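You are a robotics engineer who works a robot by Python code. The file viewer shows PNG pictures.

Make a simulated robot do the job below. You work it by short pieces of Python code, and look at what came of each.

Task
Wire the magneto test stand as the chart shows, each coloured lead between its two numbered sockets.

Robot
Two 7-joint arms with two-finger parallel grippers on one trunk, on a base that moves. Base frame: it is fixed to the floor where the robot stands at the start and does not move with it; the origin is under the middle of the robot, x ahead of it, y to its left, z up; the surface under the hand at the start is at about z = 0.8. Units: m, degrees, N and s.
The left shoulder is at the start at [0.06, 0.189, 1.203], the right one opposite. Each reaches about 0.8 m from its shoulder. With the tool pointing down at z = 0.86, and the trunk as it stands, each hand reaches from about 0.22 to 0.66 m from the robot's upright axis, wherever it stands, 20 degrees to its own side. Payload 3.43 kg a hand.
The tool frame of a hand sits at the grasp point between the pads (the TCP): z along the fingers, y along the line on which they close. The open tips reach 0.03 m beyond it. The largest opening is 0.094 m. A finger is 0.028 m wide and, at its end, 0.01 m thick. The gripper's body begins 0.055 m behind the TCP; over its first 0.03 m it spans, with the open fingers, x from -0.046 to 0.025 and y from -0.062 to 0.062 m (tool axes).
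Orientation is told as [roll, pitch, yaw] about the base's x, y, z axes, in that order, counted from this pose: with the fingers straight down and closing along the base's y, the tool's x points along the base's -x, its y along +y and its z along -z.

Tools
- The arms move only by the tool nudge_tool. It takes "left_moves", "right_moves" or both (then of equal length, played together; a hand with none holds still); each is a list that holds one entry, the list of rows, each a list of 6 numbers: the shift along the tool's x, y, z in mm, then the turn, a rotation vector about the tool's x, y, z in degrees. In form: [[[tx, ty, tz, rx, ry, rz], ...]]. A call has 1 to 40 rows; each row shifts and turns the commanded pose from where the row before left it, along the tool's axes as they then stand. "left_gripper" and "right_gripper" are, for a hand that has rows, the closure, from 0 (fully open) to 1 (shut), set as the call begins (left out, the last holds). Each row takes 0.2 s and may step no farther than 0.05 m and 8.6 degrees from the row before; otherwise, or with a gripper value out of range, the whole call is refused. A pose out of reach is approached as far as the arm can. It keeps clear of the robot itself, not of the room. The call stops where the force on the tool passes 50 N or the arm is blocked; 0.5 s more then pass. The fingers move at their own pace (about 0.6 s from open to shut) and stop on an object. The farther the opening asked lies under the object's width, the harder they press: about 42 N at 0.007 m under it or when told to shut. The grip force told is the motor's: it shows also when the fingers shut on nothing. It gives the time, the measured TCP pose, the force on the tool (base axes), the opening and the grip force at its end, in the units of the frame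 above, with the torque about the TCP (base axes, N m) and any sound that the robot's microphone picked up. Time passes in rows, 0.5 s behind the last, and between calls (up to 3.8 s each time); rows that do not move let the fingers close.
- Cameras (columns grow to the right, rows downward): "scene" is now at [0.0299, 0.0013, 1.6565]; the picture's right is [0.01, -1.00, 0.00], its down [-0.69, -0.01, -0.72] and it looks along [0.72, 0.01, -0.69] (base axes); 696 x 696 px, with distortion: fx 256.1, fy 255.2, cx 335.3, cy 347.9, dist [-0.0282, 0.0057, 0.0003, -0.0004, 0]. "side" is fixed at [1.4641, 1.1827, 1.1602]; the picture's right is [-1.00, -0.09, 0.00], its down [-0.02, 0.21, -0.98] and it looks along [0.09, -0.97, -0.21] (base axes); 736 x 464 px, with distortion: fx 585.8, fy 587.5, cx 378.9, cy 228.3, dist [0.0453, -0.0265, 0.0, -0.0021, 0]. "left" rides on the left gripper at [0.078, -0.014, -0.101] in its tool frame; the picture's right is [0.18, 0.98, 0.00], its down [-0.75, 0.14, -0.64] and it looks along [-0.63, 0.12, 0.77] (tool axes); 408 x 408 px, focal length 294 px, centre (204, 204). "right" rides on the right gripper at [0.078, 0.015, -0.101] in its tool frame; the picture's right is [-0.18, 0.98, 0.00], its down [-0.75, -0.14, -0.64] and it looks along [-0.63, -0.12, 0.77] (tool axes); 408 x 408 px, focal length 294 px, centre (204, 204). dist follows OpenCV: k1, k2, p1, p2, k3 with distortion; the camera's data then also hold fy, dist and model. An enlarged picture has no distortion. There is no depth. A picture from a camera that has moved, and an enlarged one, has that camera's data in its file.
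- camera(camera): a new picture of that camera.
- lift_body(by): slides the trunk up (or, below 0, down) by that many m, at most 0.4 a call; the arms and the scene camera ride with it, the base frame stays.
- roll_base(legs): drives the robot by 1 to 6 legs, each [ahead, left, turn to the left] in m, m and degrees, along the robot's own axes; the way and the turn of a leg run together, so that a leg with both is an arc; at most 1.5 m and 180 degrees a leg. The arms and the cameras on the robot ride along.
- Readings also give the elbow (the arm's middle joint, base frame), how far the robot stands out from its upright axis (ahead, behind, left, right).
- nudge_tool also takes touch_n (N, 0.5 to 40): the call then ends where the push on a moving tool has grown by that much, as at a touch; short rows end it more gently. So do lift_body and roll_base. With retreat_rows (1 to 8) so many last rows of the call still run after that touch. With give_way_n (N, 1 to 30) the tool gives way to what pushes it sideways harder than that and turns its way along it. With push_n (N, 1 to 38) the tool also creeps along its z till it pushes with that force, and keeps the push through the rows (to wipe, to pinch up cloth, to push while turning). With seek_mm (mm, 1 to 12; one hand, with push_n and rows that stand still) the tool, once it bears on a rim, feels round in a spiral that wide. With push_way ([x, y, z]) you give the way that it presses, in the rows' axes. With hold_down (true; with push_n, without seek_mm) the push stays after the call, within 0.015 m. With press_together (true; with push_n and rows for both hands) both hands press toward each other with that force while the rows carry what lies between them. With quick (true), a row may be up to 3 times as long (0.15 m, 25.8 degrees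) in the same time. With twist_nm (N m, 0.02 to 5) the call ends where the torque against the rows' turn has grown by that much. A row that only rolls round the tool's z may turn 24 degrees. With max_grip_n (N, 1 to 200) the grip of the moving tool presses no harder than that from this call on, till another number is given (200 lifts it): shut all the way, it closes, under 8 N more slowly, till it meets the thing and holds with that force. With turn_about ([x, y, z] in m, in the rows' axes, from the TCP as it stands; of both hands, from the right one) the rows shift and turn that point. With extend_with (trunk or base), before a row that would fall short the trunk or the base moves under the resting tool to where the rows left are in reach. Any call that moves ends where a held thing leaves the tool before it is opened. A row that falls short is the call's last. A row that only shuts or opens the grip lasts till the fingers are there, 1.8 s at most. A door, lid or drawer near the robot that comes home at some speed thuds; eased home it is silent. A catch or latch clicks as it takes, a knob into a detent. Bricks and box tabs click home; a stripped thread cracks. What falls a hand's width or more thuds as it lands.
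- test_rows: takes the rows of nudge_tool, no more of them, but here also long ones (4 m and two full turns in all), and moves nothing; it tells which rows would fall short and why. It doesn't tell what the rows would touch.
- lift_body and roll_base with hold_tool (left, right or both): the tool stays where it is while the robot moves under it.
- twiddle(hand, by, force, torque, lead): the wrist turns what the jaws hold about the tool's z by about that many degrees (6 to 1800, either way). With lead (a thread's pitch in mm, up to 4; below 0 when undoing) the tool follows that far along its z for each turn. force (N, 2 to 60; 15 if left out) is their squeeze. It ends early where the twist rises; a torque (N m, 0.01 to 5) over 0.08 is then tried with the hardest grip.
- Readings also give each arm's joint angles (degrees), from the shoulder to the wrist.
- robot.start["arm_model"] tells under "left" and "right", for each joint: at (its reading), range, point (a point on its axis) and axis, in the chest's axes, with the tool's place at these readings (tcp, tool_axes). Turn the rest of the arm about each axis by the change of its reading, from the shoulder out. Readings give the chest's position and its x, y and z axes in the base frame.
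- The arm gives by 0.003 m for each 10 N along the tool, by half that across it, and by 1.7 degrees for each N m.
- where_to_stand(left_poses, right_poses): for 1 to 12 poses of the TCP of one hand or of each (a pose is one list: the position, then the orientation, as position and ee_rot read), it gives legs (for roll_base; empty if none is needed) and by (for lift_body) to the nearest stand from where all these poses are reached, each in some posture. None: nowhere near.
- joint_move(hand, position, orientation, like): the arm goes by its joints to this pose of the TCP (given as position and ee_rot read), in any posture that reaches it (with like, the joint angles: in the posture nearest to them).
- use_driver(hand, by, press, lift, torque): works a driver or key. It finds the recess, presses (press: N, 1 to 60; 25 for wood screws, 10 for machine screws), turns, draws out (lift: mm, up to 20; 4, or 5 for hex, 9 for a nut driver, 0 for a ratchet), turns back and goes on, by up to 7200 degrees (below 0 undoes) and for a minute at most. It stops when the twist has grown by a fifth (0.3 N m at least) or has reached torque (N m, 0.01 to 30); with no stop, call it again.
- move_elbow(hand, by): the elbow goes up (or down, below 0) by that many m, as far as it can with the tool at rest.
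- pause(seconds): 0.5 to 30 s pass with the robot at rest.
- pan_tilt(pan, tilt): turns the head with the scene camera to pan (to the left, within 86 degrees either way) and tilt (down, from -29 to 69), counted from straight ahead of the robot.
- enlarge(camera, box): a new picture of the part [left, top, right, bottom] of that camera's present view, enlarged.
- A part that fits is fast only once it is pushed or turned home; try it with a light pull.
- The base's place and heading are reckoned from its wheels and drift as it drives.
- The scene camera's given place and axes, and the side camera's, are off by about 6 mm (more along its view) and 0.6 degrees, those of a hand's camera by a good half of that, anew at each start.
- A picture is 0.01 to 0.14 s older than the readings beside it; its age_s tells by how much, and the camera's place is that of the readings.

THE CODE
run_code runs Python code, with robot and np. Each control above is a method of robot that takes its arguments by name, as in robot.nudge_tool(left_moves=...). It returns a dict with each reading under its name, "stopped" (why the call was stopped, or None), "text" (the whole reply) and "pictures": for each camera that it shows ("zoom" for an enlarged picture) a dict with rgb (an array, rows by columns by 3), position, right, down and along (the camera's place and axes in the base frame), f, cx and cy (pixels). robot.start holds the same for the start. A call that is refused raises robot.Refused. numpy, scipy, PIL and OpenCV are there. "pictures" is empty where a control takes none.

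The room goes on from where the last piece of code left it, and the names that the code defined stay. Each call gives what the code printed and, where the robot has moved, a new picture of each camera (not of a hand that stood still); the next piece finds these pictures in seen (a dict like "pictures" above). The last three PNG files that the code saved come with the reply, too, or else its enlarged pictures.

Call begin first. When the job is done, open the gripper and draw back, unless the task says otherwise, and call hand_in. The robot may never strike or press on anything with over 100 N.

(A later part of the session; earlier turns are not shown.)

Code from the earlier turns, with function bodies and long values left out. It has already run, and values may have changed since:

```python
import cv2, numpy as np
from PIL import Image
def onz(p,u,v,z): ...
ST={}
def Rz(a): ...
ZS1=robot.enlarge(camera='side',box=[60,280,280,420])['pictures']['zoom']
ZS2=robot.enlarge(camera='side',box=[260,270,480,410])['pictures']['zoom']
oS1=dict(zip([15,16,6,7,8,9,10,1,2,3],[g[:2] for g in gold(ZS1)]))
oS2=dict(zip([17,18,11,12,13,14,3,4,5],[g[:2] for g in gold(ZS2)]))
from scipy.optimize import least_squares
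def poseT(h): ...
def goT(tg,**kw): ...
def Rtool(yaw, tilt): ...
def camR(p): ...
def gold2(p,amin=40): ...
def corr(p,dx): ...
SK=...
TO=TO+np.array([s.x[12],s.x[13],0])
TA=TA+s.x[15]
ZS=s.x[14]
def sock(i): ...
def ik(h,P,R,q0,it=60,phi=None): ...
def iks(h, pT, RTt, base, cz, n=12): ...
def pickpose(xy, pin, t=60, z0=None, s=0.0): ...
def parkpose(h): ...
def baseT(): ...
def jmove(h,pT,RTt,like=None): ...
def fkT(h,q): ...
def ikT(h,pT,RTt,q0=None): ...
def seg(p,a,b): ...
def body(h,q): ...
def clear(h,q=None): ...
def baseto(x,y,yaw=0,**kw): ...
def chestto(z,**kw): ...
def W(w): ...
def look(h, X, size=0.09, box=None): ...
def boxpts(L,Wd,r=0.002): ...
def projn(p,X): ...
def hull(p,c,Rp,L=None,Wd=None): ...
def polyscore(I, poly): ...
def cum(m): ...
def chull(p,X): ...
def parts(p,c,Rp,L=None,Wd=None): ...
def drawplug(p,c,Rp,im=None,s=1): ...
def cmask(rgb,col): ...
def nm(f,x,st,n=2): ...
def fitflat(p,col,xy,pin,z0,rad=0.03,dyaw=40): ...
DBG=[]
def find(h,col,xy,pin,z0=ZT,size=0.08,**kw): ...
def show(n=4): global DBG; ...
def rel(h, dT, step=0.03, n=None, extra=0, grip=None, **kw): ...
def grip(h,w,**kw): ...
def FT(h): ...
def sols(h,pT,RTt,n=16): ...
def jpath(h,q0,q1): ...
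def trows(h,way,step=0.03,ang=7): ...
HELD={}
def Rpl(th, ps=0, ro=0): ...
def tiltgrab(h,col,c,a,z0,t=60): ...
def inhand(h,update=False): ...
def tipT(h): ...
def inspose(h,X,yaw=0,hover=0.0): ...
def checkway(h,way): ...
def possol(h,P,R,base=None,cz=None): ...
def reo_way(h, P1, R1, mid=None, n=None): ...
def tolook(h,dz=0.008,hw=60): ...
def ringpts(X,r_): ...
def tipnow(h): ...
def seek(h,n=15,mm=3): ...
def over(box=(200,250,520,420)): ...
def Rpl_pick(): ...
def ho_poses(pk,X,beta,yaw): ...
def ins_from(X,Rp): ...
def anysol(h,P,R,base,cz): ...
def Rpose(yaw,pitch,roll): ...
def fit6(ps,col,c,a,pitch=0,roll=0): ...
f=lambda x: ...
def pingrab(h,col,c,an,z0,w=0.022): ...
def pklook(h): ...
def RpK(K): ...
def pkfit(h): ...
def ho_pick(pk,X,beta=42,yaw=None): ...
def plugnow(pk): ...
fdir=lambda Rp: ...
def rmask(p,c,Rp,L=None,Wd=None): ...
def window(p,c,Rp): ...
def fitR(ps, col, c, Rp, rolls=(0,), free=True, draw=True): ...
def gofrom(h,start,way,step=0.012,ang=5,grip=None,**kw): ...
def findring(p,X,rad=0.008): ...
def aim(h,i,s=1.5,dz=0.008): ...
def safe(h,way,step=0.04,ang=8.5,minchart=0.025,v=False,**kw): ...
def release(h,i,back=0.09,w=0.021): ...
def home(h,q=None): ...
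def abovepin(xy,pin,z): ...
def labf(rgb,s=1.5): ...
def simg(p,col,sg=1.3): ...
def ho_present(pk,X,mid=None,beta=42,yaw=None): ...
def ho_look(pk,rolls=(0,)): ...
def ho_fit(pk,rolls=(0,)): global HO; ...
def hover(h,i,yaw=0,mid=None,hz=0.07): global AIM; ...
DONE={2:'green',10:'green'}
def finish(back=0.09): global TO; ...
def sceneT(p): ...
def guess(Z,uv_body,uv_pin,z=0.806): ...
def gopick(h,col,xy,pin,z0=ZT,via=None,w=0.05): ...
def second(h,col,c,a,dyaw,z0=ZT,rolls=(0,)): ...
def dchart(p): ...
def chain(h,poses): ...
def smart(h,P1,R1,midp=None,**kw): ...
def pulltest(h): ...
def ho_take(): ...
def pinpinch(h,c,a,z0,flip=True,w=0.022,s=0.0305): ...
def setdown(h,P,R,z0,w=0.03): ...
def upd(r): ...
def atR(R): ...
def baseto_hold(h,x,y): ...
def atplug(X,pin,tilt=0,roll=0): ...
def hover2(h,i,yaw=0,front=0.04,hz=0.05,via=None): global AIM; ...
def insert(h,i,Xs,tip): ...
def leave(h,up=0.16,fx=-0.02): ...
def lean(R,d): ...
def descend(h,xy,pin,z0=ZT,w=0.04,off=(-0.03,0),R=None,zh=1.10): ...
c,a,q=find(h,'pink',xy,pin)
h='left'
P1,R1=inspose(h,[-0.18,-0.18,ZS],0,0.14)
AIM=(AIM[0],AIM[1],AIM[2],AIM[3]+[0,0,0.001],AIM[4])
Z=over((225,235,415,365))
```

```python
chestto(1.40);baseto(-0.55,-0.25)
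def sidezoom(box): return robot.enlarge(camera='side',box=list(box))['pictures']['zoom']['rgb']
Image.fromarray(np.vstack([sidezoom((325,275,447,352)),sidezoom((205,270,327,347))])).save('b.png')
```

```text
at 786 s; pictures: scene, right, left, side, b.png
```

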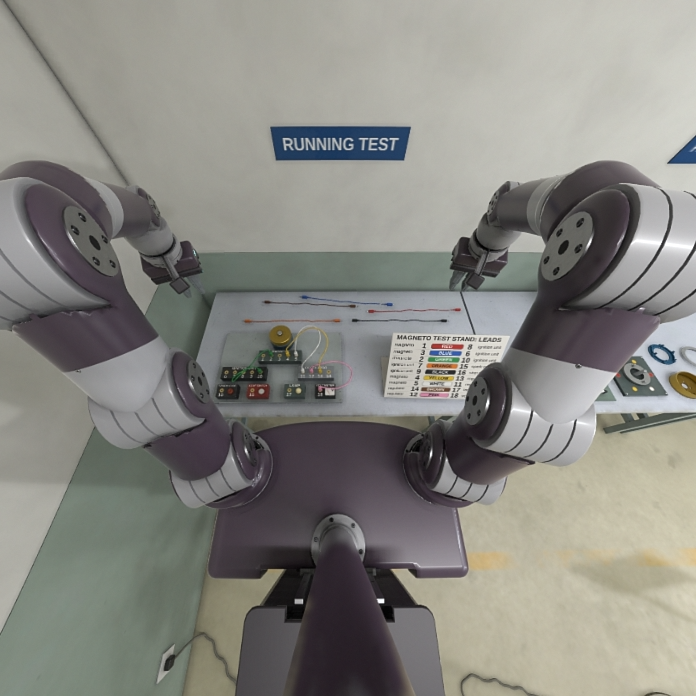

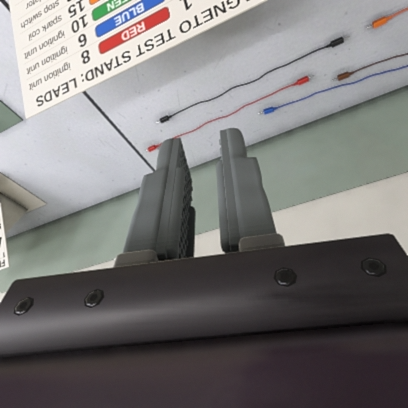

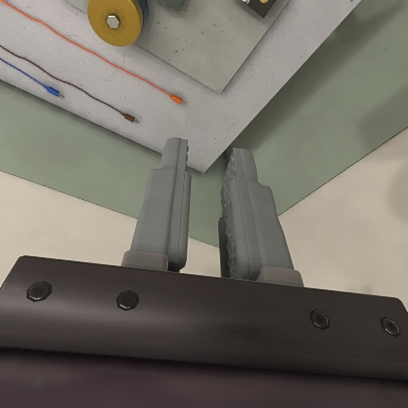

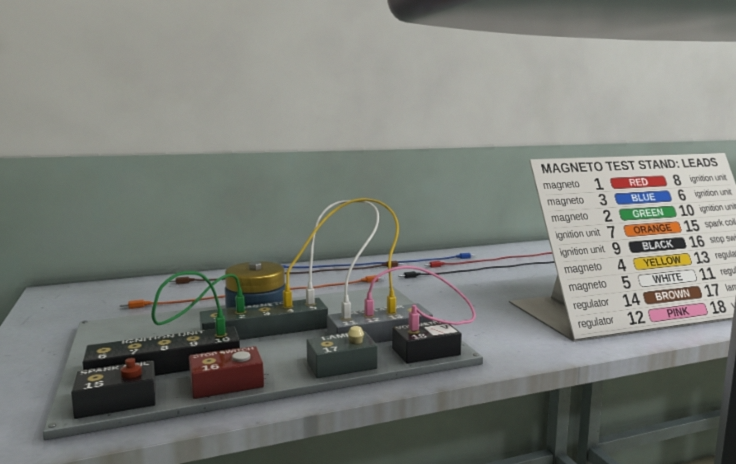

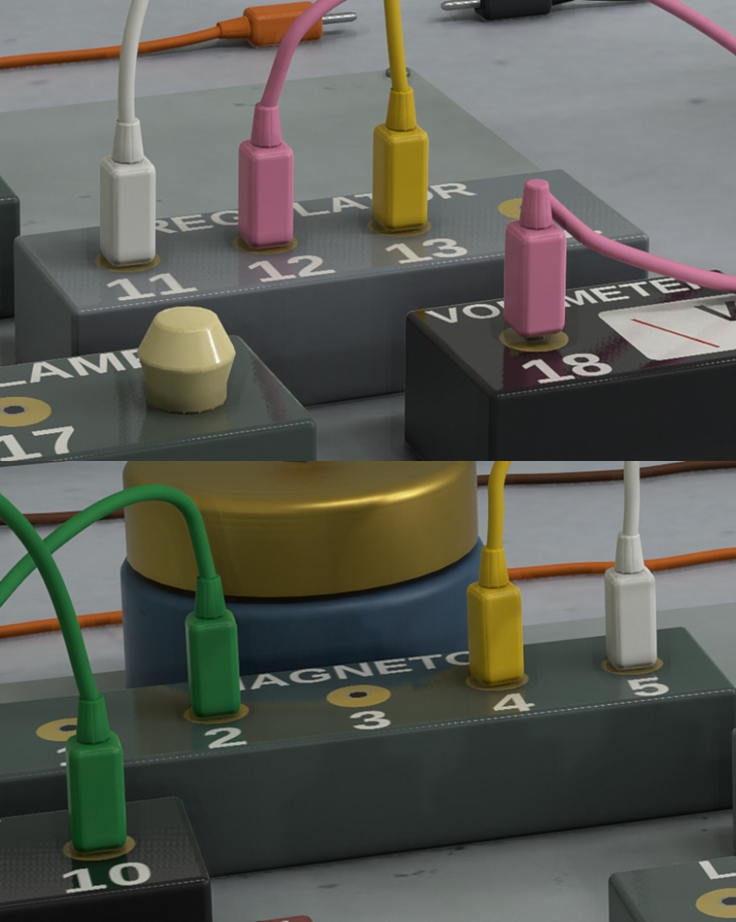

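```python
def pnp(pics_obs,p0):
    def rs(x):
        o=[]
        for p,ob in pics_obs:
            q=corr(p,x)
            for i,uv in ob.items(): o+=list(projn(q,sock(i))-np.array(uv)-0.5)
        return np.r_[o,x[:3]*30,x[3:]*0.1]
    s=least_squares(rs,np.zeros(6),x_scale=[.001]*3+[.1]*3);print(s.x,np.sqrt(np.mean(s.fun**2)));return s.x
TA0,TO0=TA,TO.copy()
def sideT0(p):
    q=dict(p);C_=Rz(-TA0)@camR(p);q['position']=Rz(-TA0)@(np.array(p['position'])-TO0);q['right'],q['down'],q['along']=C_.T;return q
DS=pnp([(sideT0(ZS1),oS1),(sideT0(ZS2),oS2)],None)
def sidepic(box): return corr(sideT0(robot.enlarge(camera='side',box=list(box))['pictures']['zoom']),DS)
def scenepic(box):
    p=sceneT(robot.enlarge(camera='scene',box=list(box))['pictures']['zoom']);ob={}
    for g in gold2(p,30):
        Xg=onz(p,g[0],g[1],ZS);dd={i:np.linalg.norm(Xg-sock(i)) for i in SK if i not in DONE};
        if dd:
            i=min(dd,key=dd.get)
            if dd[i]<0.016: ob[i]=(g[0]-.5,g[1]-.5)
    if len(ob)>=2:
        d=np.mean([sock(i)-onz(p,uv[0]+.5,uv[1]+.5,ZS) for i,uv in ob.items()],0);p['position']=p['position']+d;print('scene shift',d,len(ob))
    return p
def carve(ps,col,lo,hi,res=0.002,dil=3):
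    g=np.stack(np.meshgrid(*[np.arange(l,h_,res) for l,h_ in zip(lo,hi)],indexing='ij'),-1).reshape(-1,3)
    for p in ps:
        m=cv2.dilate(cmask(p['rgb'],col),np.ones((dil,dil)));u=projn(p,g).astype(int)
        ok=(u[:,0]>=0)&(u[:,1]>=0)&(u[:,0]<m.shape[1])&(u[:,1]<m.shape[0]);g=g[ok];u=u[ok];g=g[m[u[:,1],u[:,0]]>0]
    return g
ps=[sidepic((340,240,500,345)),scenepic((215,310,365,420))]
g=carve(ps,'pink',[-0.22,-0.38,0.81],[-0.02,-0.12,0.98])
for y in np.arange(-0.18,-0.36,-0.015):
    s_=g[np.abs(g[:,1]-y)<0.0015];a_=s_[s_[:,0]<-0.115];b_=s_[s_[:,0]>=-0.115]
    print(round(y,3),a_.mean(0) if len(a_) else None,a_.std(0).round(3) if len(a_) else None,b_.mean(0) if len(b_) else None)
```

```text
[-0.0271 -0.0116  0.0566  0.0874  2.1244  0.1832] 0.3355493575311928
scene shift [ 0.0135  0.0024 -0.    ] 8
-0.18 [-0.1587 -0.18    0.8636] [0.01  0.    0.023] [-0.0735 -0.18    0.9115]
-0.195 [-0.1565 -0.1948  0.8738] [0.019 0.001 0.044] [-0.0682 -0.195   0.9114]
-0.21 [-0.1554 -0.21    0.8663] [0.014 0.    0.036] [-0.0631 -0.21    0.9098]
-0.225 [-0.1608 -0.2249  0.8734] [0.014 0.001 0.038] [-0.058  -0.2251  0.9057]
-0.24 [-0.1613 -0.24    0.8759] [0.013 0.    0.033] [-0.0509 -0.24    0.8938]
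-0.255 [-0.1576 -0.2551  0.8721] [0.012 0.001 0.031] [-0.0548 -0.255   0.8984]
-0.27 [-0.1492 -0.27    0.8673] [0.012 0.    0.031] [-0.052  -0.27    0.8847]
-0.285 [-0.1362 -0.2851  0.8513] [0.007 0.001 0.019] [-0.0561 -0.285   0.8787]
-0.3 [-0.1197 -0.3     0.8459] [0.007 0.    0.023] [-0.0878 -0.3     0.8528]
-0.315 None None [-0.0785 -0.3143  0.8282]
-0.33 None None None
-0.345 None None None
at 786 s; pictures: 831_zoom.png, 832_zoom.png
```

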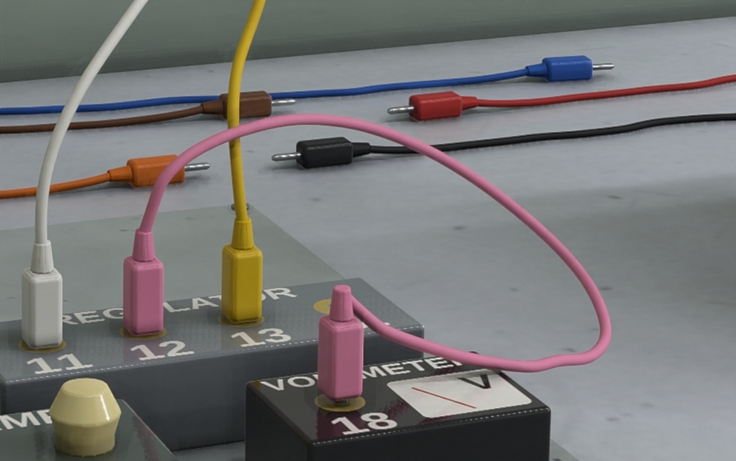

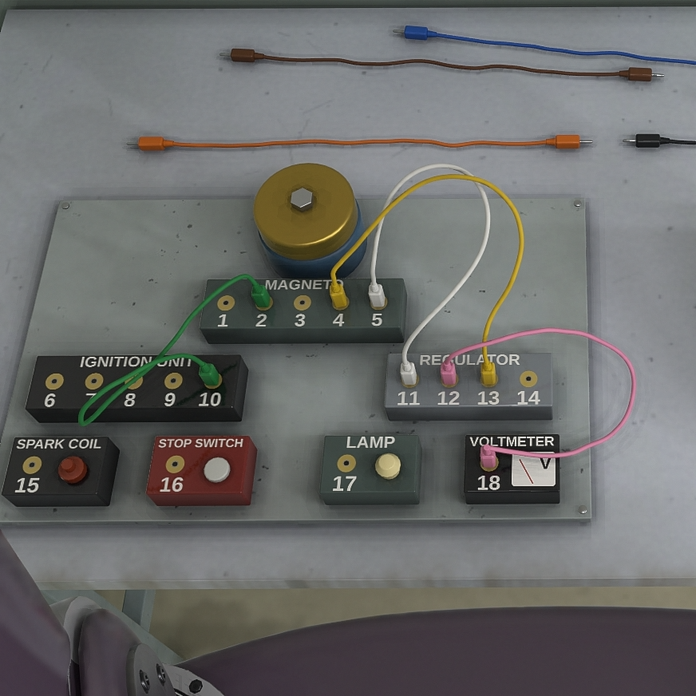

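```python
s_=g[(g[:,2]<0.866)&(g[:,0]<-0.11)]
for y in (-0.25,-0.262,-0.275,-0.288): print(y,s_[np.abs(s_[:,1]-y)<0.0015].mean(0))
baseto(-0.60,-0.15);chestto(1.23);h='right'
R=Rtool(-65,0);P=np.array([-0.14,-0.275,0.92])
safe(h,chain(h,[([-0.15,-0.30,1.10],lean(R,5)),(P,R)]),v=True,grip={h:W(0.045)})
pA=look(h,[-0.145,-0.25,0.85],0.16);DBG.append(pA['rgb'])
def handshift(p):
    out=[]
    for gg in gold2(p,30):
        Xg=onz(p,gg[0],gg[1],ZS);dd={i:np.linalg.norm(Xg-sock(i)) for i in SK if i not in DONE};i=min(dd,key=dd.get)
        if dd[i]<0.016: out.append((i,np.round((Xg-sock(i))*1000,1)))
    return out
pF=look(h,None,box=[0,0,408,408]);print(handshift(pF))
g2=carve([sidepic((340,240,500,345)) ,ps[1],pF],'pink',[-0.2,-0.32,0.82],[-0.1,-0.17,0.9],res=0.001,dil=5)
for y in (-0.25,-0.262,-0.275): print(y,g2[np.abs(g2[:,1]-y)<0.001].mean(0))
for y in (-0.25,-0.262,-0.275,-0.288):
    u=projn(pA,s_[np.abs(s_[:,1]-y)<0.0015].mean(0));cv2.circle(DBG[-1],(int(u[0]),int(u[1])),4,(0,255,255),1)
show()
```

```text
-0.25 [-0.1484 -0.25    0.844 ]
-0.262 [-0.1437 -0.262   0.8416]
-0.275 [-0.1367 -0.275   0.8395]
-0.288 [-0.1319 -0.288   0.8452]
right q [-8. 46. 22. 91. -0. 21. 74.] err 0.0012 chart 0.128
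[(14, array([-4.5, -1.2,  0. ]))]
code89:16: RuntimeWarning: Mean of empty slice.
  for y in (-0.25,-0.262,-0.275): print(y,g2[np.abs(g2[:,1]-y)<0.001].mean(0))
numpy/_core/_methods.py:136: RuntimeWarning: invalid value encountered in divide
  ret = um.true_divide(
-0.25 [nan nan nan]
-0.262 [nan nan nan]
-0.275 [nan nan nan]
at 795 s; pictures: scene, right, left, side, a.png
```

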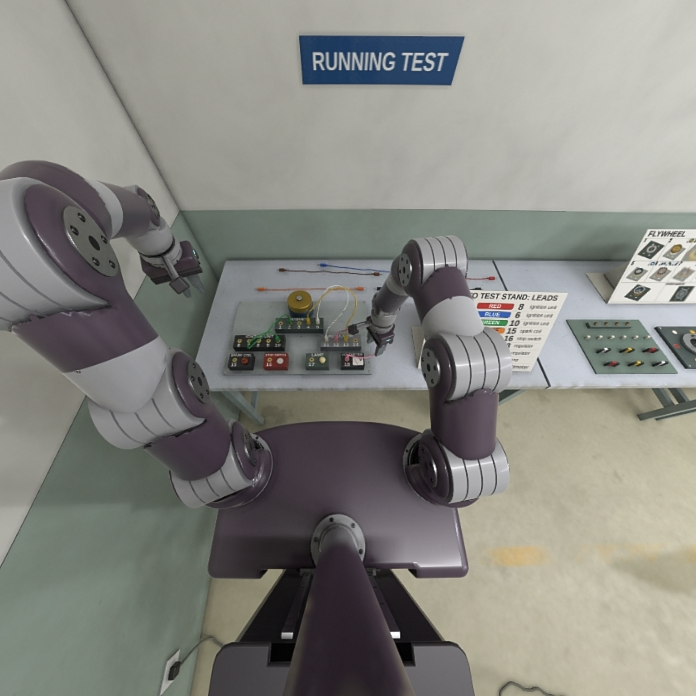

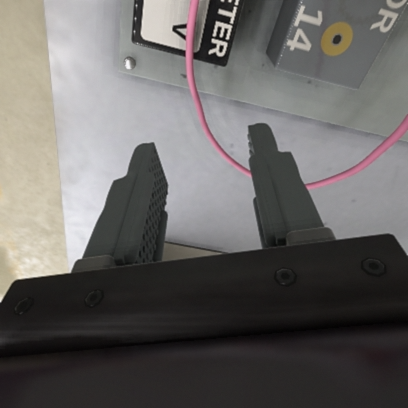

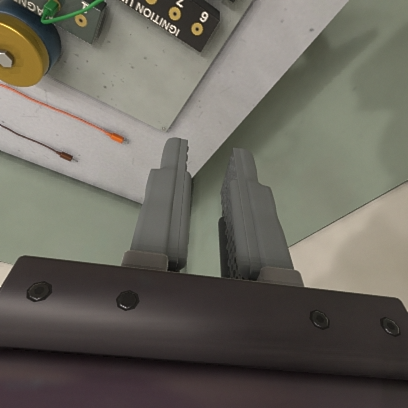

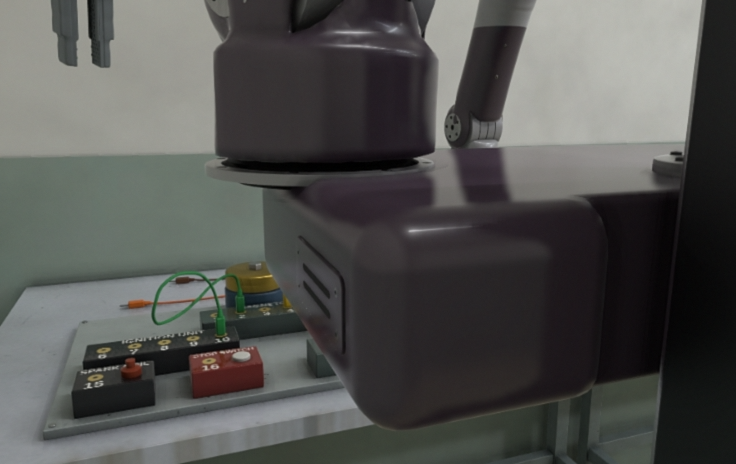

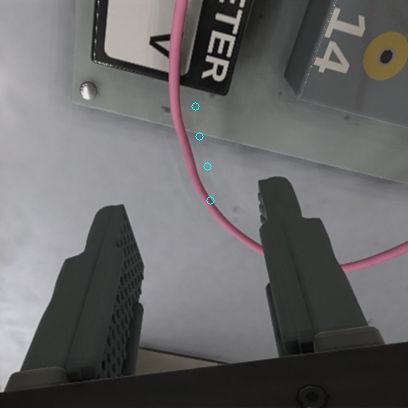

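```python
c1=onz(pA,180,130,0.843);c2=onz(pA,207,195,0.841);print(c1,c2)
cm=(c1+c2)/2;hd=np.degrees(np.arctan2(*(c2-c1)[1::-1]));print(cm,hd)
R=Rtool(hd,0)
safe(h,[(np.r_[cm[:2],0.895],R)],grip={h:W(0.028)})
r=rel(h,[0,0,-0.035],step=0.005,touch_n=2.5);print(r['stopped'] is not None,poseT(h)[0])
r=grip(h,0.0,max_grip_n=8);print(r['right_width'],r['right_gripper_force'])
DBG.append(robot.camera(camera=h)['pictures'][h]['rgb'])
P,R=poseT(h);dT=np.array([-0.0045,-0.0012,0])
way=chain(h,[(P+[0,0.012,0.045],R),(np.array([-0.158,-0.238,0.965])+dT,Rtool(-75,-10))])
r=goT({h:way},step=0.03,touch_n=2.5);print(poseT(h)[0],FT(h))
DBG.append(robot.camera(camera=h)['pictures'][h]['rgb']);show()
Z=over((300,310,410,400));Image.fromarray(Z['rgb']).save('b.png')
```

```text
[-0.1525 -0.2608  0.843 ] [-0.1336 -0.2878  0.841 ]
[-0.1431 -0.2743  0.842 ] -55.02626927985323
False [-0.1417 -0.2738  0.8597]
0.0037 8.8
[-0.1623 -0.2405  0.9651] [-0.4576  0.2014 -1.    ]
at 806 s; pictures: scene, right, side, a.png, b.png
```

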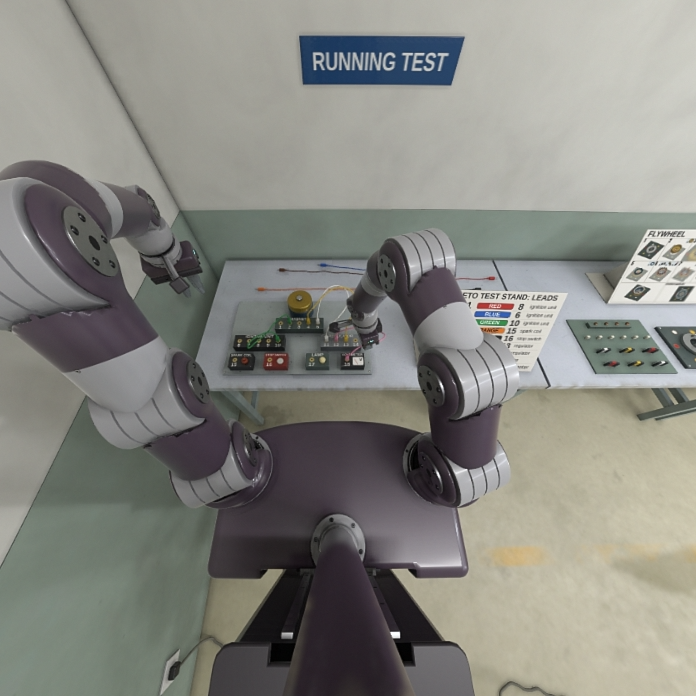

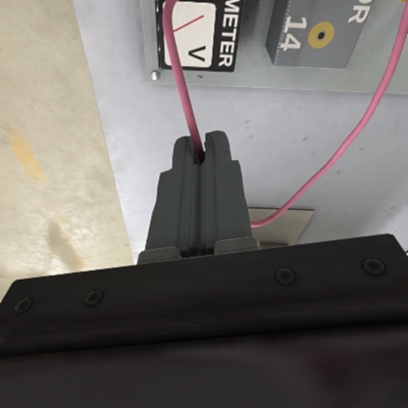

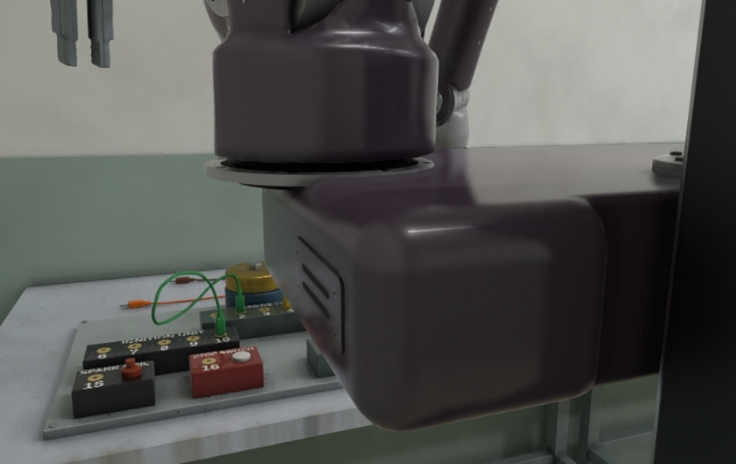

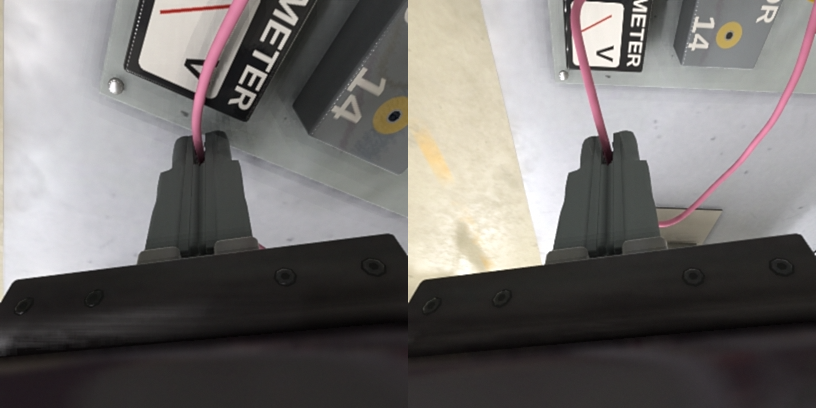

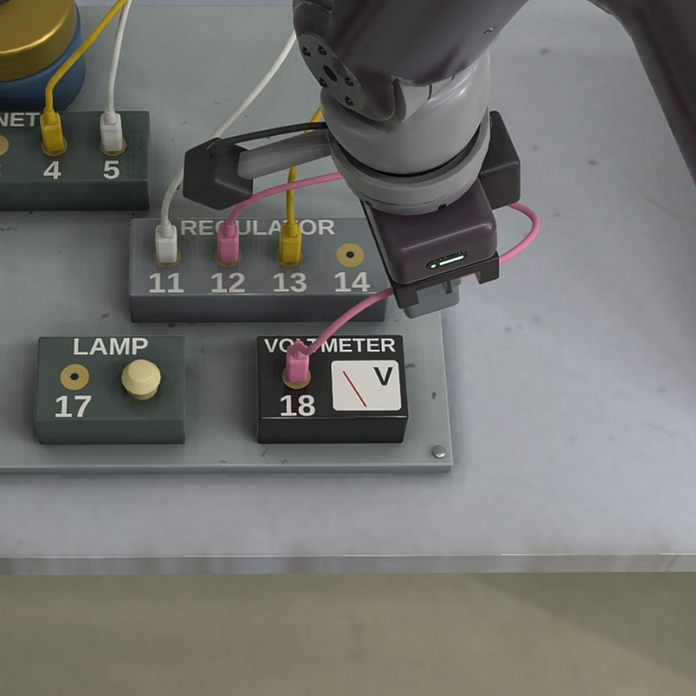

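```python
chestto(1.37,hold_tool=h);print(poseT(h)[0],ST['right_width'])
Image.fromarray(sidezoom((350,240,510,345))).save('b.png')
```

```text
[-0.1622 -0.2386  0.964 ] 0.0037
at 809 s; pictures: scene, left, side, b.png
```

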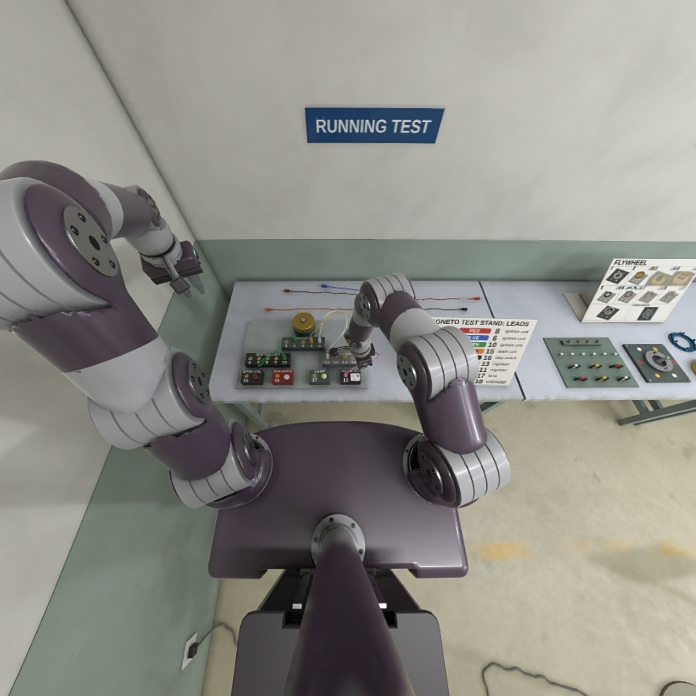

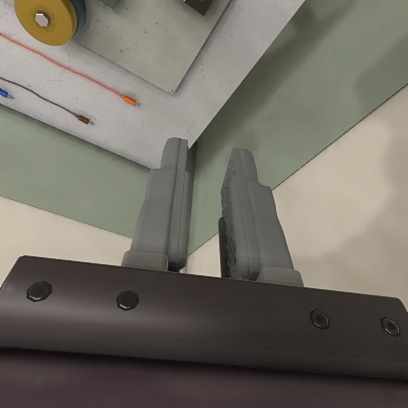

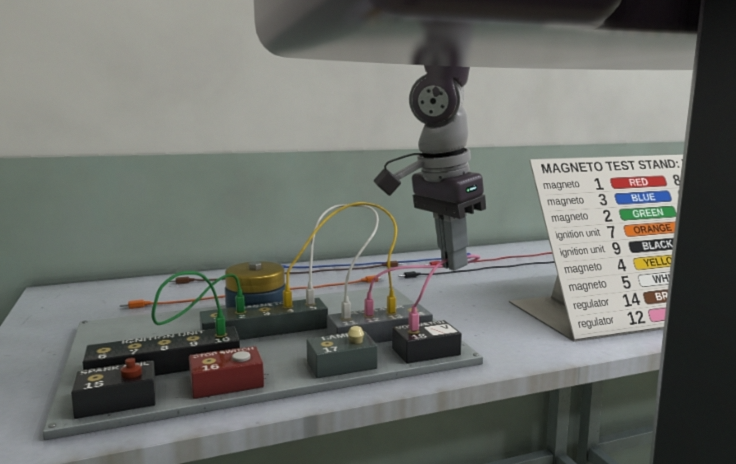

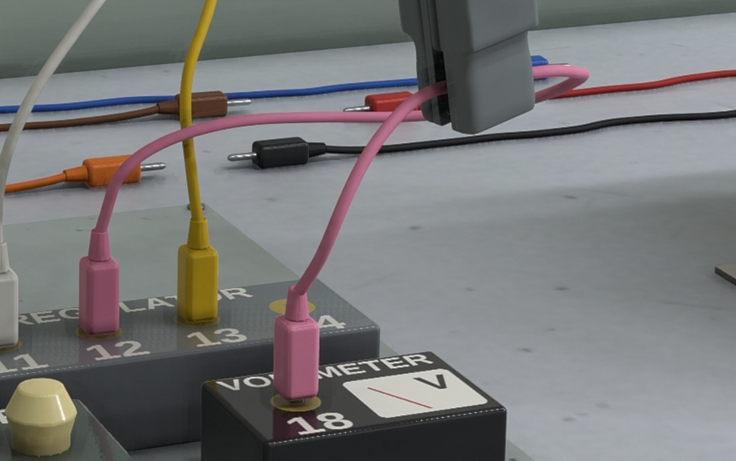

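```python
ims=[]
for d in ([0,0.02,0.008],[0,0.02,0.002],[0,-0.025,-0.004]):
    r=rel(h,d,step=0.005,touch_n=2);print(r['stopped'] is not None,poseT(h)[0],FT(h));ims.append(sidezoom((360,245,482,340))[:,150:560])
Image.fromarray(np.hstack(ims)).save('b.png')
```

```text
False [-0.1624 -0.2215  0.9733] [ 0.1025 -0.2636 -0.4   ]
False [-0.1619 -0.1999  0.9736] [-0.0989 -0.7213  0.1   ]
False [-0.1628 -0.2262  0.9692] [-0.2417 -0.5492 -0.2   ]
at 814 s; pictures: scene, right, side, b.png
```

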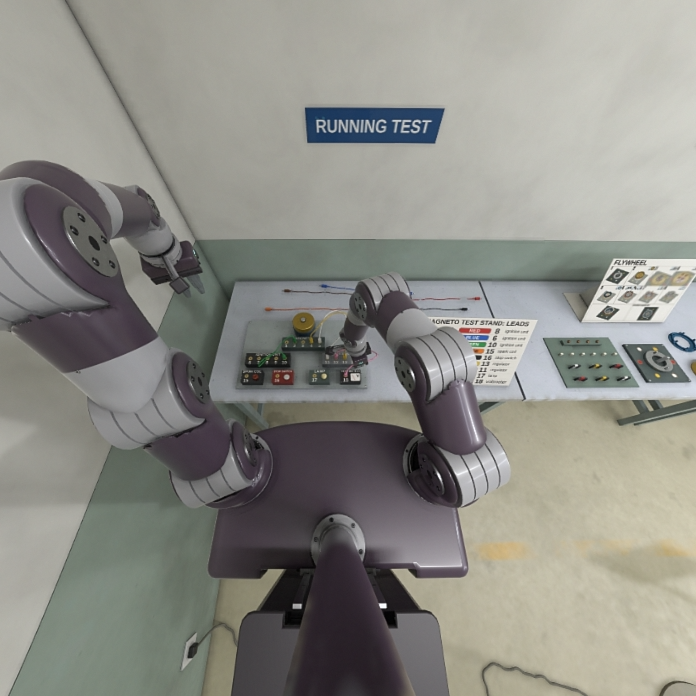

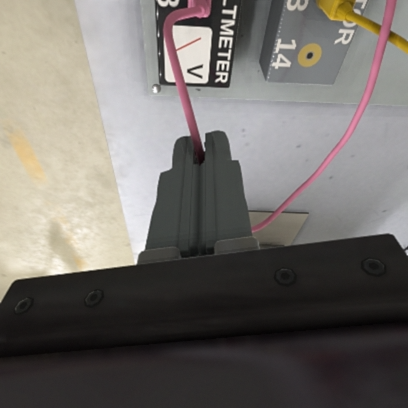

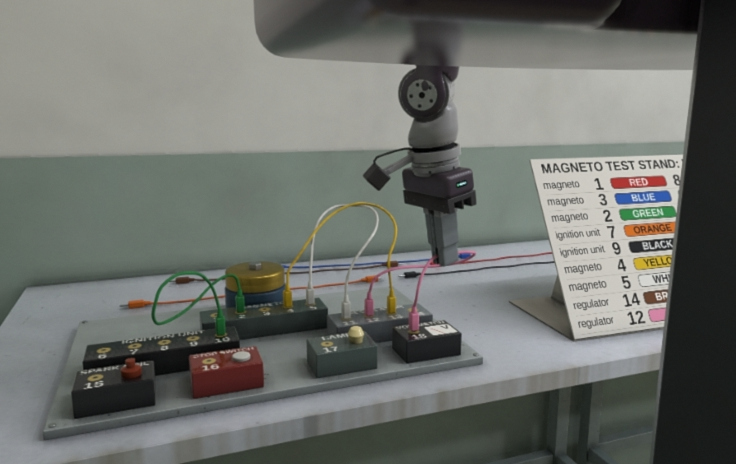

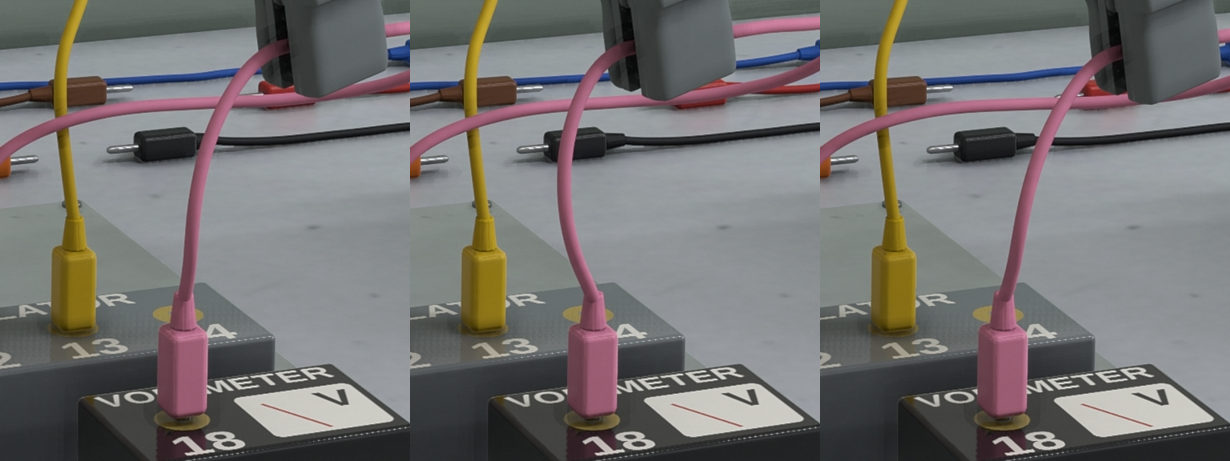

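```python
rel(h,[0,-0.015,-0.005],step=0.005)
grip(h,0.03,max_grip_n=200)
ims=[sidezoom((350,240,510,345))]
rel(h,[0,-0.02,0.07],step=0.01)
ims.append(sidezoom((350,240,510,345)));Image.fromarray(np.hstack(ims)).save('b.png')
```

```text
at 818 s; pictures: scene, right, side, b.png
```

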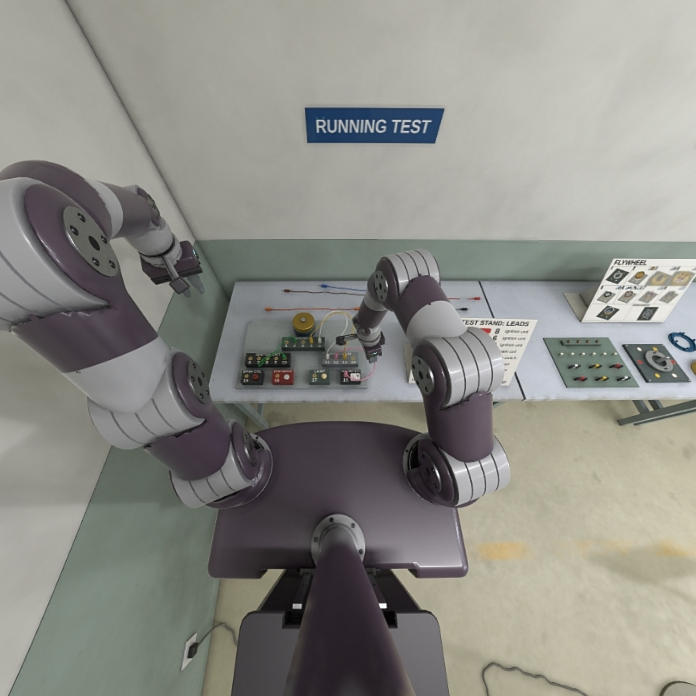

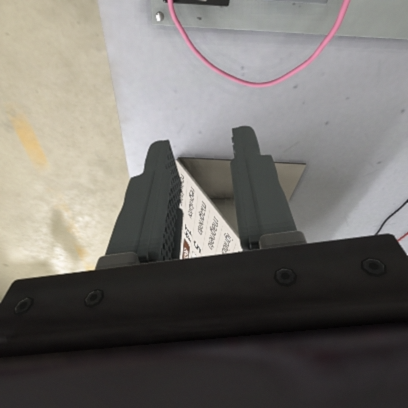

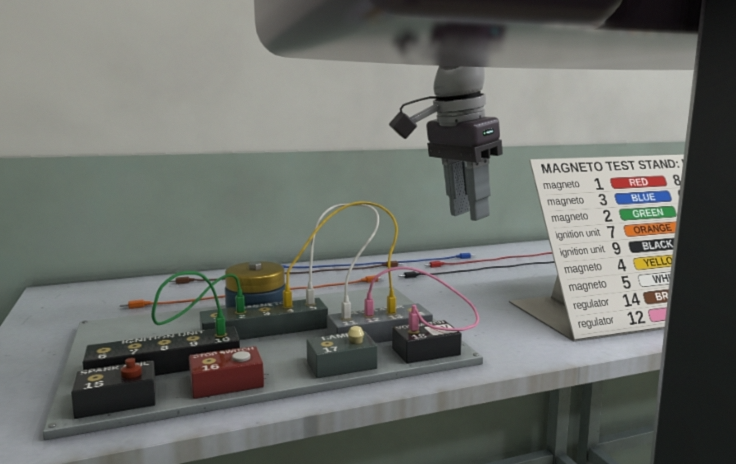

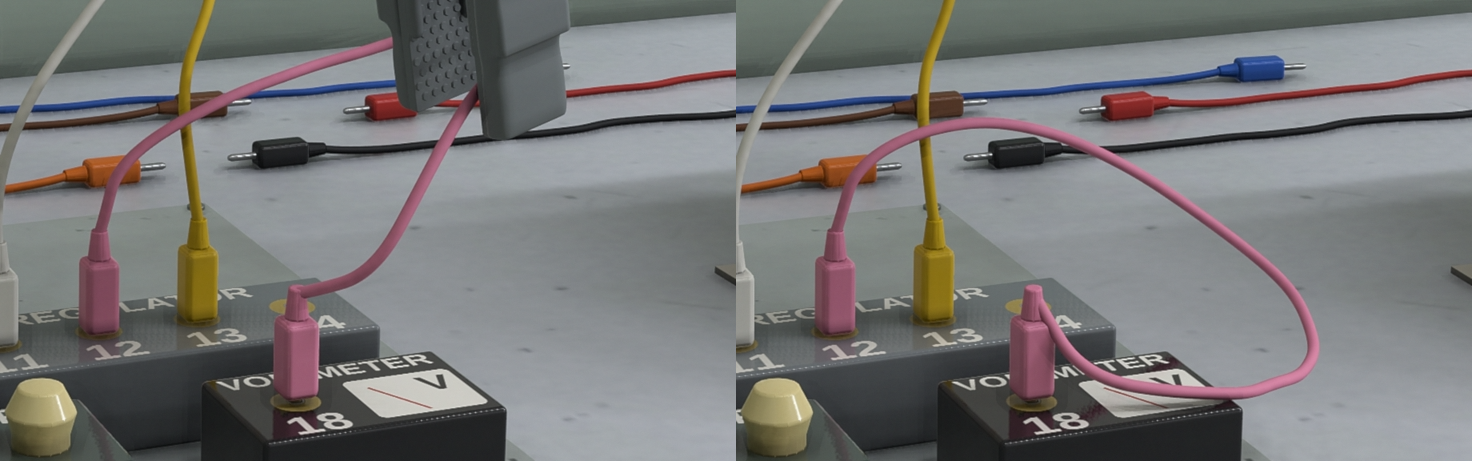

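```python
TO=TO+Rz(TA)@np.array([-0.0045,-0.0012,0])
chestto(1.25,hold_tool=h)
RUP=np.array([[0,0,-1.],[0,1,0],[1,0,0]]).T   # plug frame, pin down
R=Rtool(-90,0);P=np.r_[sock(18)[:2],ZS+0.085]
safe(h,chain(h,[(P+[0,0,0.06],R),(P,R)]),v=True,grip={h:W(0.032)})
c0=sock(18)+[0,0,0.016];p=look(h,c0,0.07)
S_=simg(p,'pink')*window(p,c0,RUP)
x=nm(lambda x:-float((S_*rmask(p,c0+[x[0]/1000,x[1]/1000,0],Rz(x[2])@RUP)).sum()),[0,0,0],[1.5,1.5,6]);print(x)
c1=c0+[x[0]/1000,x[1]/1000,0];DBG.append(drawplug(p,c1,Rz(x[2])@RUP));show()
```

```text
right q [-22.  47.  25.  88.   0.  20. 112.] err 0.0016 chart 0.207
[-1.0916  0.6882  2.2527]
at 823 s; pictures: scene, right, left, side, a.png
```

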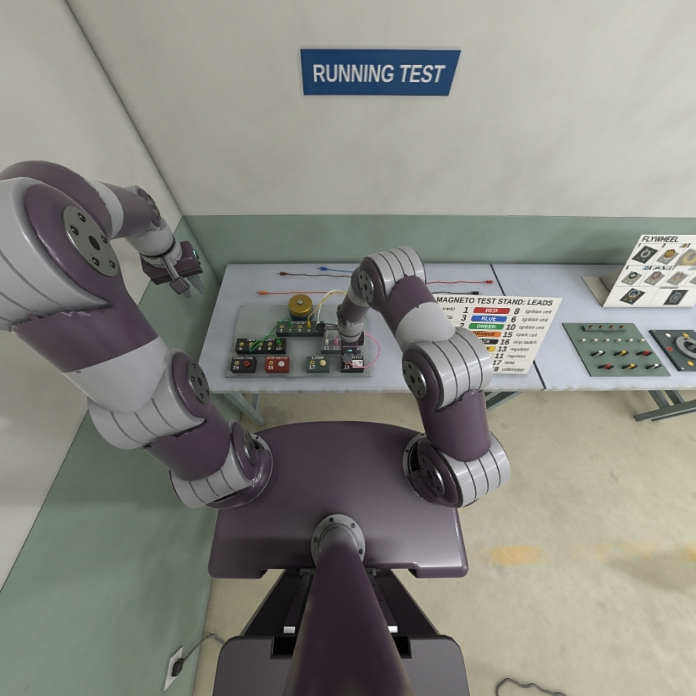

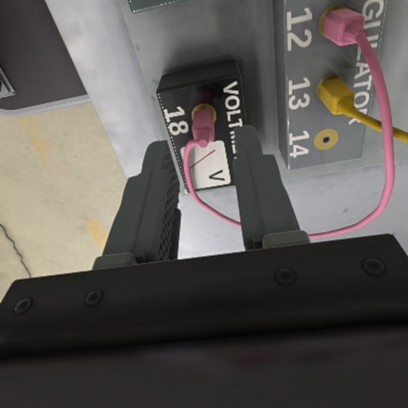

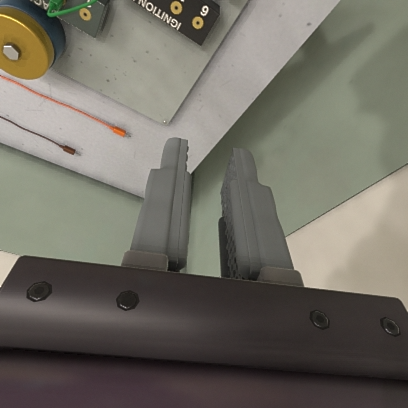

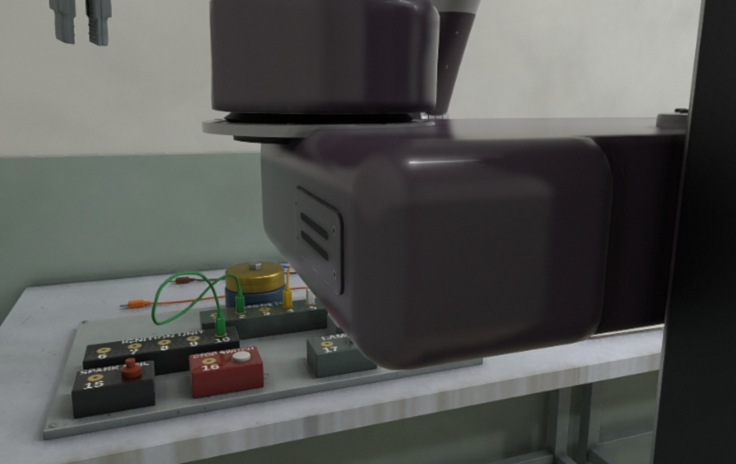

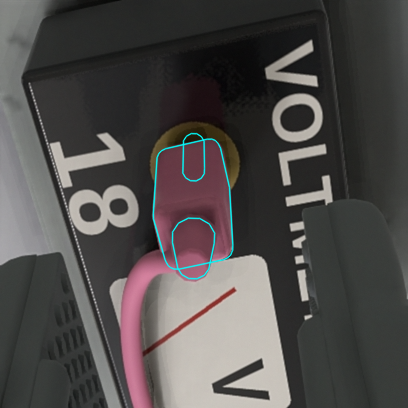

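```python
import inspect, time
print(poseT('right'))
print(c1, sock(18))
```

```text
ray (p, u, v)
onz (p, u, v, z)
proj (p, X)
tri (obs)
upd (r)
e2R (e)
R2e (R)
pose (h)
rotv (v)
Rz (a)
mkrows (p0, Ra, way, step=0.03, ang=7.0, n=None)
robotR ()
robotP ()
go (tg, step=0.03, ang=7.0, grip=None, **kw)
gold (p, amin=60)
toT (p)
toB (p)
least_squares (fun, x0, jac='2-point', bounds=(-inf, inf), method='trf', ftol=1e-08, xtol=1e-08, gtol=1e-08, x_scale=None, loss='linear', f_scale=1.0, diff_step=None, tr_solver=None, tr_options=None, jac_sparsity=None, max_nfev=None, verbose=0, args=(), kwargs=None, callback=None, workers=None)
fk (h, q, full=False)
chest ()
RT (R)
poseT (h)
goT (tg, **kw)
Rtool (yaw, tilt)
snap (h)
mosaic (ims, n=4)
camR (p)
gold2 (p, amin=40)
corr (p, dx)
res (x)
fromtcp (p)
blend (p, w)
sock (i)
toolcam (p, h)
calpic (p, h)
ik (h, P, R, q0, it=60, phi=None)
iks (h, pT, RTt, base, cz, n=12)
pickpose (xy, pin, t=60, z0=None, s=0.0)
parkpose (h)
baseT ()
jmove (h, pT, RTt, like=None)
fkT (h, q)
ikT (h, pT, RTt, q0=None)
seg (p, a, b)
dchart (p)
body (h, q)
clear (h, q=None)
baseto (x, y, yaw=0, **kw)
chestto (z, **kw)
W (w)
look (h, X, size=0.09, box=None)
minimize (fun, x0, args=(), method=None, jac=None, hess=None, hessp=None, bounds=None, constraints=(), tol=None, callback=None, options=None)
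map_coordinates (input, coordinates, output=None, order=3, mode='constant', cval=0.0, prefilter=True)
cmask (rgb, col)
boxpts (L, Wd, r=0.002)
projn (p, X)
hull (p, c, Rp, L=None, Wd=None)
polyscore (I, poly)
cum (m)
drawplug (p, c, Rp, im=None, s=1)
f (x)
chull (p, X)
parts (p, c, Rp, L=None, Wd=None)
rmask (p, c, Rp, L=None, Wd=None)
simg (p, col, sg=1.3)
nm (f, x, st, n=2)
fitflat (p, col, xy, pin, z0, rad=0.03, dyaw=40)
find (h, col, xy, pin, z0=0.8, size=0.08, **kw)
show (n=4)
rel (h, dT, step=0.03, n=None, extra=0, grip=None, **kw)
grip (h, w, **kw)
FT (h)
sols (h, pT, RTt, n=16)
jpath (h, q0, q1)
trows (h, way, step=0.03, ang=7)
Rpl (th, ps=0, ro=0)
tiltgrab (h, col, c, a, z0, t=60)
inhand (h, update=False)
tipT (h)
inspose (h, X, yaw=0, hover=0.0)
reo_way (h, P1, R1, mid=None, n=None)
checkway (h, way)
possol (h, P, R, base=None, cz=None)
tolook (h, dz=0.008, hw=60)
ringpts (X, r_)
tipnow (h)
seek (h, n=15, mm=3)
over (box=(200, 250, 520, 420))
Rpl_pick ()
ho_poses (pk, X, beta, yaw)
ins_from (X, Rp)
anysol (h, P, R, base, cz)
Rpose (yaw, pitch, roll)
fit6 (ps, col, c, a, pitch=0, roll=0)
pingrab (h, col, c, an, z0, w=0.022)
RpK (K)
pklook (h)
pkfit (h)
ho_pick (pk, X, beta=42, yaw=None)
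plugnow (pk)
fdir (Rp)
window (p, c, Rp)
fitR (ps, col, c, Rp, rolls=(0,), free=True, draw=True)
gofrom (h, start, way, step=0.012, ang=5, grip=None, **kw)
findring (p, X, rad=0.008)
aim (h, i, s=1.5, dz=0.008)
safe (h, way, step=0.04, ang=8.5, minchart=0.025, v=False, **kw)
insert (h, i, Xs, tip)
pulltest (h)
release (h, i, back=0.09, w=0.021)
home (h, q=None)
abovepin (xy, pin, z)
labf (rgb, s=1.5)
_simg0 (p, col, sg=1.3)
ho_present (pk, X, mid=None, beta=42, yaw=None)
ho_look (pk, rolls=(0,))
ho_fit (pk, rolls=(0,))
ho_take ()
hover (h, i, yaw=0, mid=None, hz=0.07)
sceneT (p)
guess (Z, uv_body, uv_pin, z=0.806)
gopick (h, col, xy, pin, z0=0.8, via=None, w=0.05)
second (h, col, c, a, dyaw, z0=0.8, rolls=(0,))
chain (h, poses)
smart (h, P1, R1, midp=None, **kw)
pinpinch (h, c, a, z0, flip=True, w=0.022, s=0.0305)
setdown (h, P, R, z0, w=0.03)
atplug (X, pin, tilt=0, roll=0)
atR (R)
baseto_hold (h, x, y)
hover2 (h, i, yaw=0, front=0.04, hz=0.05, via=None)
leave (h, up=0.16, fx=-0.02)
lean (R, d)
descend (h, xy, pin, z0=0.8, w=0.04, off=(-0.03, 0), R=None, zh=1.1)
sidezoom (box)
pnp (pics_obs, p0)
sideT0 (p)
sidepic (box)
scenepic (box)
carve (ps, col, lo, hi, res=0.002, dil=3)
handshift (p)
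(array([-0.1601, -0.1792,  0.9297]), array([[ 0.001,  1.   ,  0.   ],
       [ 1.   , -0.001,  0.   ],
       [ 0.   ,  0.   , -1.   ]]))
[-0.1611 -0.1793  0.8616] [-0.16   -0.18    0.8456]
at 823 s; pictures: none, as the robot has not moved
```

```python
h='right'
p=look(h,sock(18)+[0,0,0.016],0.10)
DBG.append(p['rgb'])
DBG.append(robot.camera(camera='right')['pictures']['right']['rgb'])
show()
Image.fromarray(sidezoom((365,255,487,352))).save('b.png')
print(poseT(h),FT(h))
```

```text
(array([-0.1601, -0.1792,  0.9298]), array([[ 0.001,  1.   ,  0.   ],
       [ 1.   , -0.001,  0.   ],
       [ 0.   ,  0.   , -1.   ]])) [ 0.5785  0.0732 -0.8   ]
at 823 s; pictures: scene, side, a.png, b.png
```

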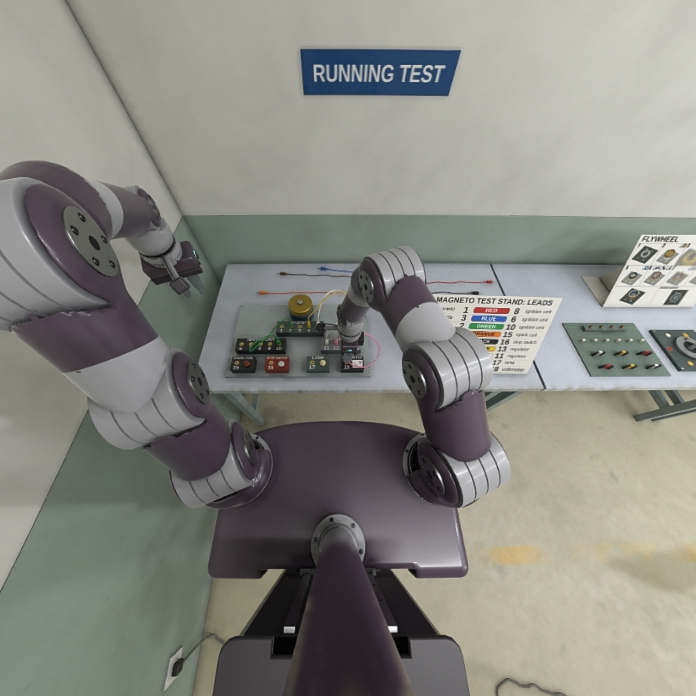

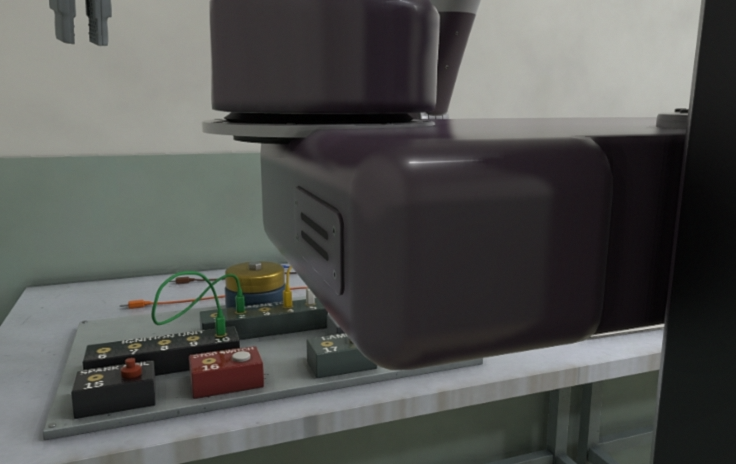

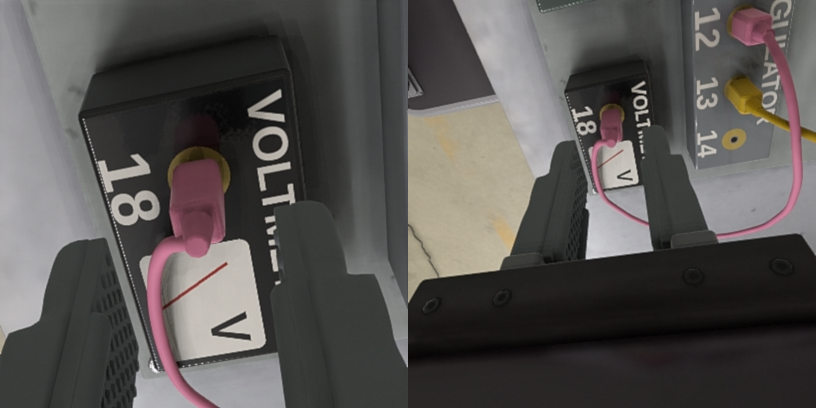

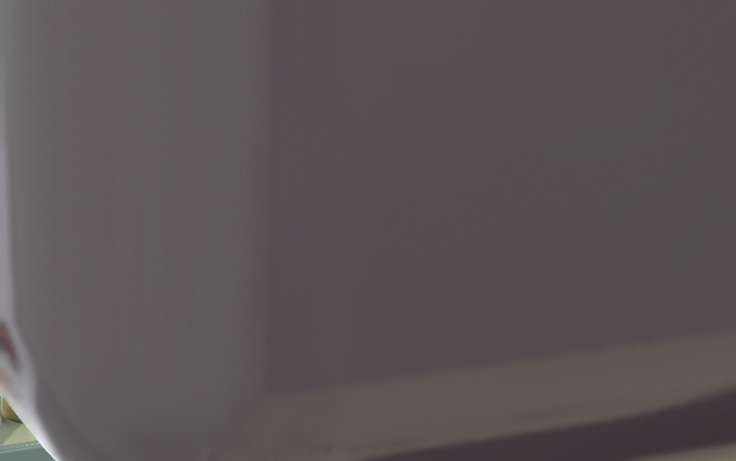

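```python
def pulltest(h):
    # only a firm press now; no pull
    a=Rpl(HELD[h]['th'])[:,0];z0=poseT(h)[0][2]
    r=upd(robot.nudge_tool(**{h+'_moves':[[[0.]*6]*6]},push_n=16,push_way=[float(v) for v in a]))
    print('press',np.round(FT(h),1),'dz',round((poseT(h)[0][2]-z0)*1000,1),r.get('heard'),r['stopped'])
    f=FT(h)[2]
    if f>3: rel(h,[0,0,(f-2)/3300],n=2)
P,R=poseT(h)
tgt=np.array([c1[0],c1[1]+0.009,ZS+0.039])
rel(h,[tgt[0]-P[0],tgt[1]-P[1],0],n=2,grip=W(0.028))
r=rel(h,[0,0,tgt[2]-P[2]],step=0.005,touch_n=3);print(r['stopped'],poseT(h)[0],FT(h))
DBG.append(look(h,sock(18)+[0,0,0.016],0.07)['rgb']);show()
```

```text
None [-0.1605 -0.1711  0.8843] [ 0.2855 -0.3442 -0.5   ]
at 827 s; pictures: scene, right, side, a.png
```

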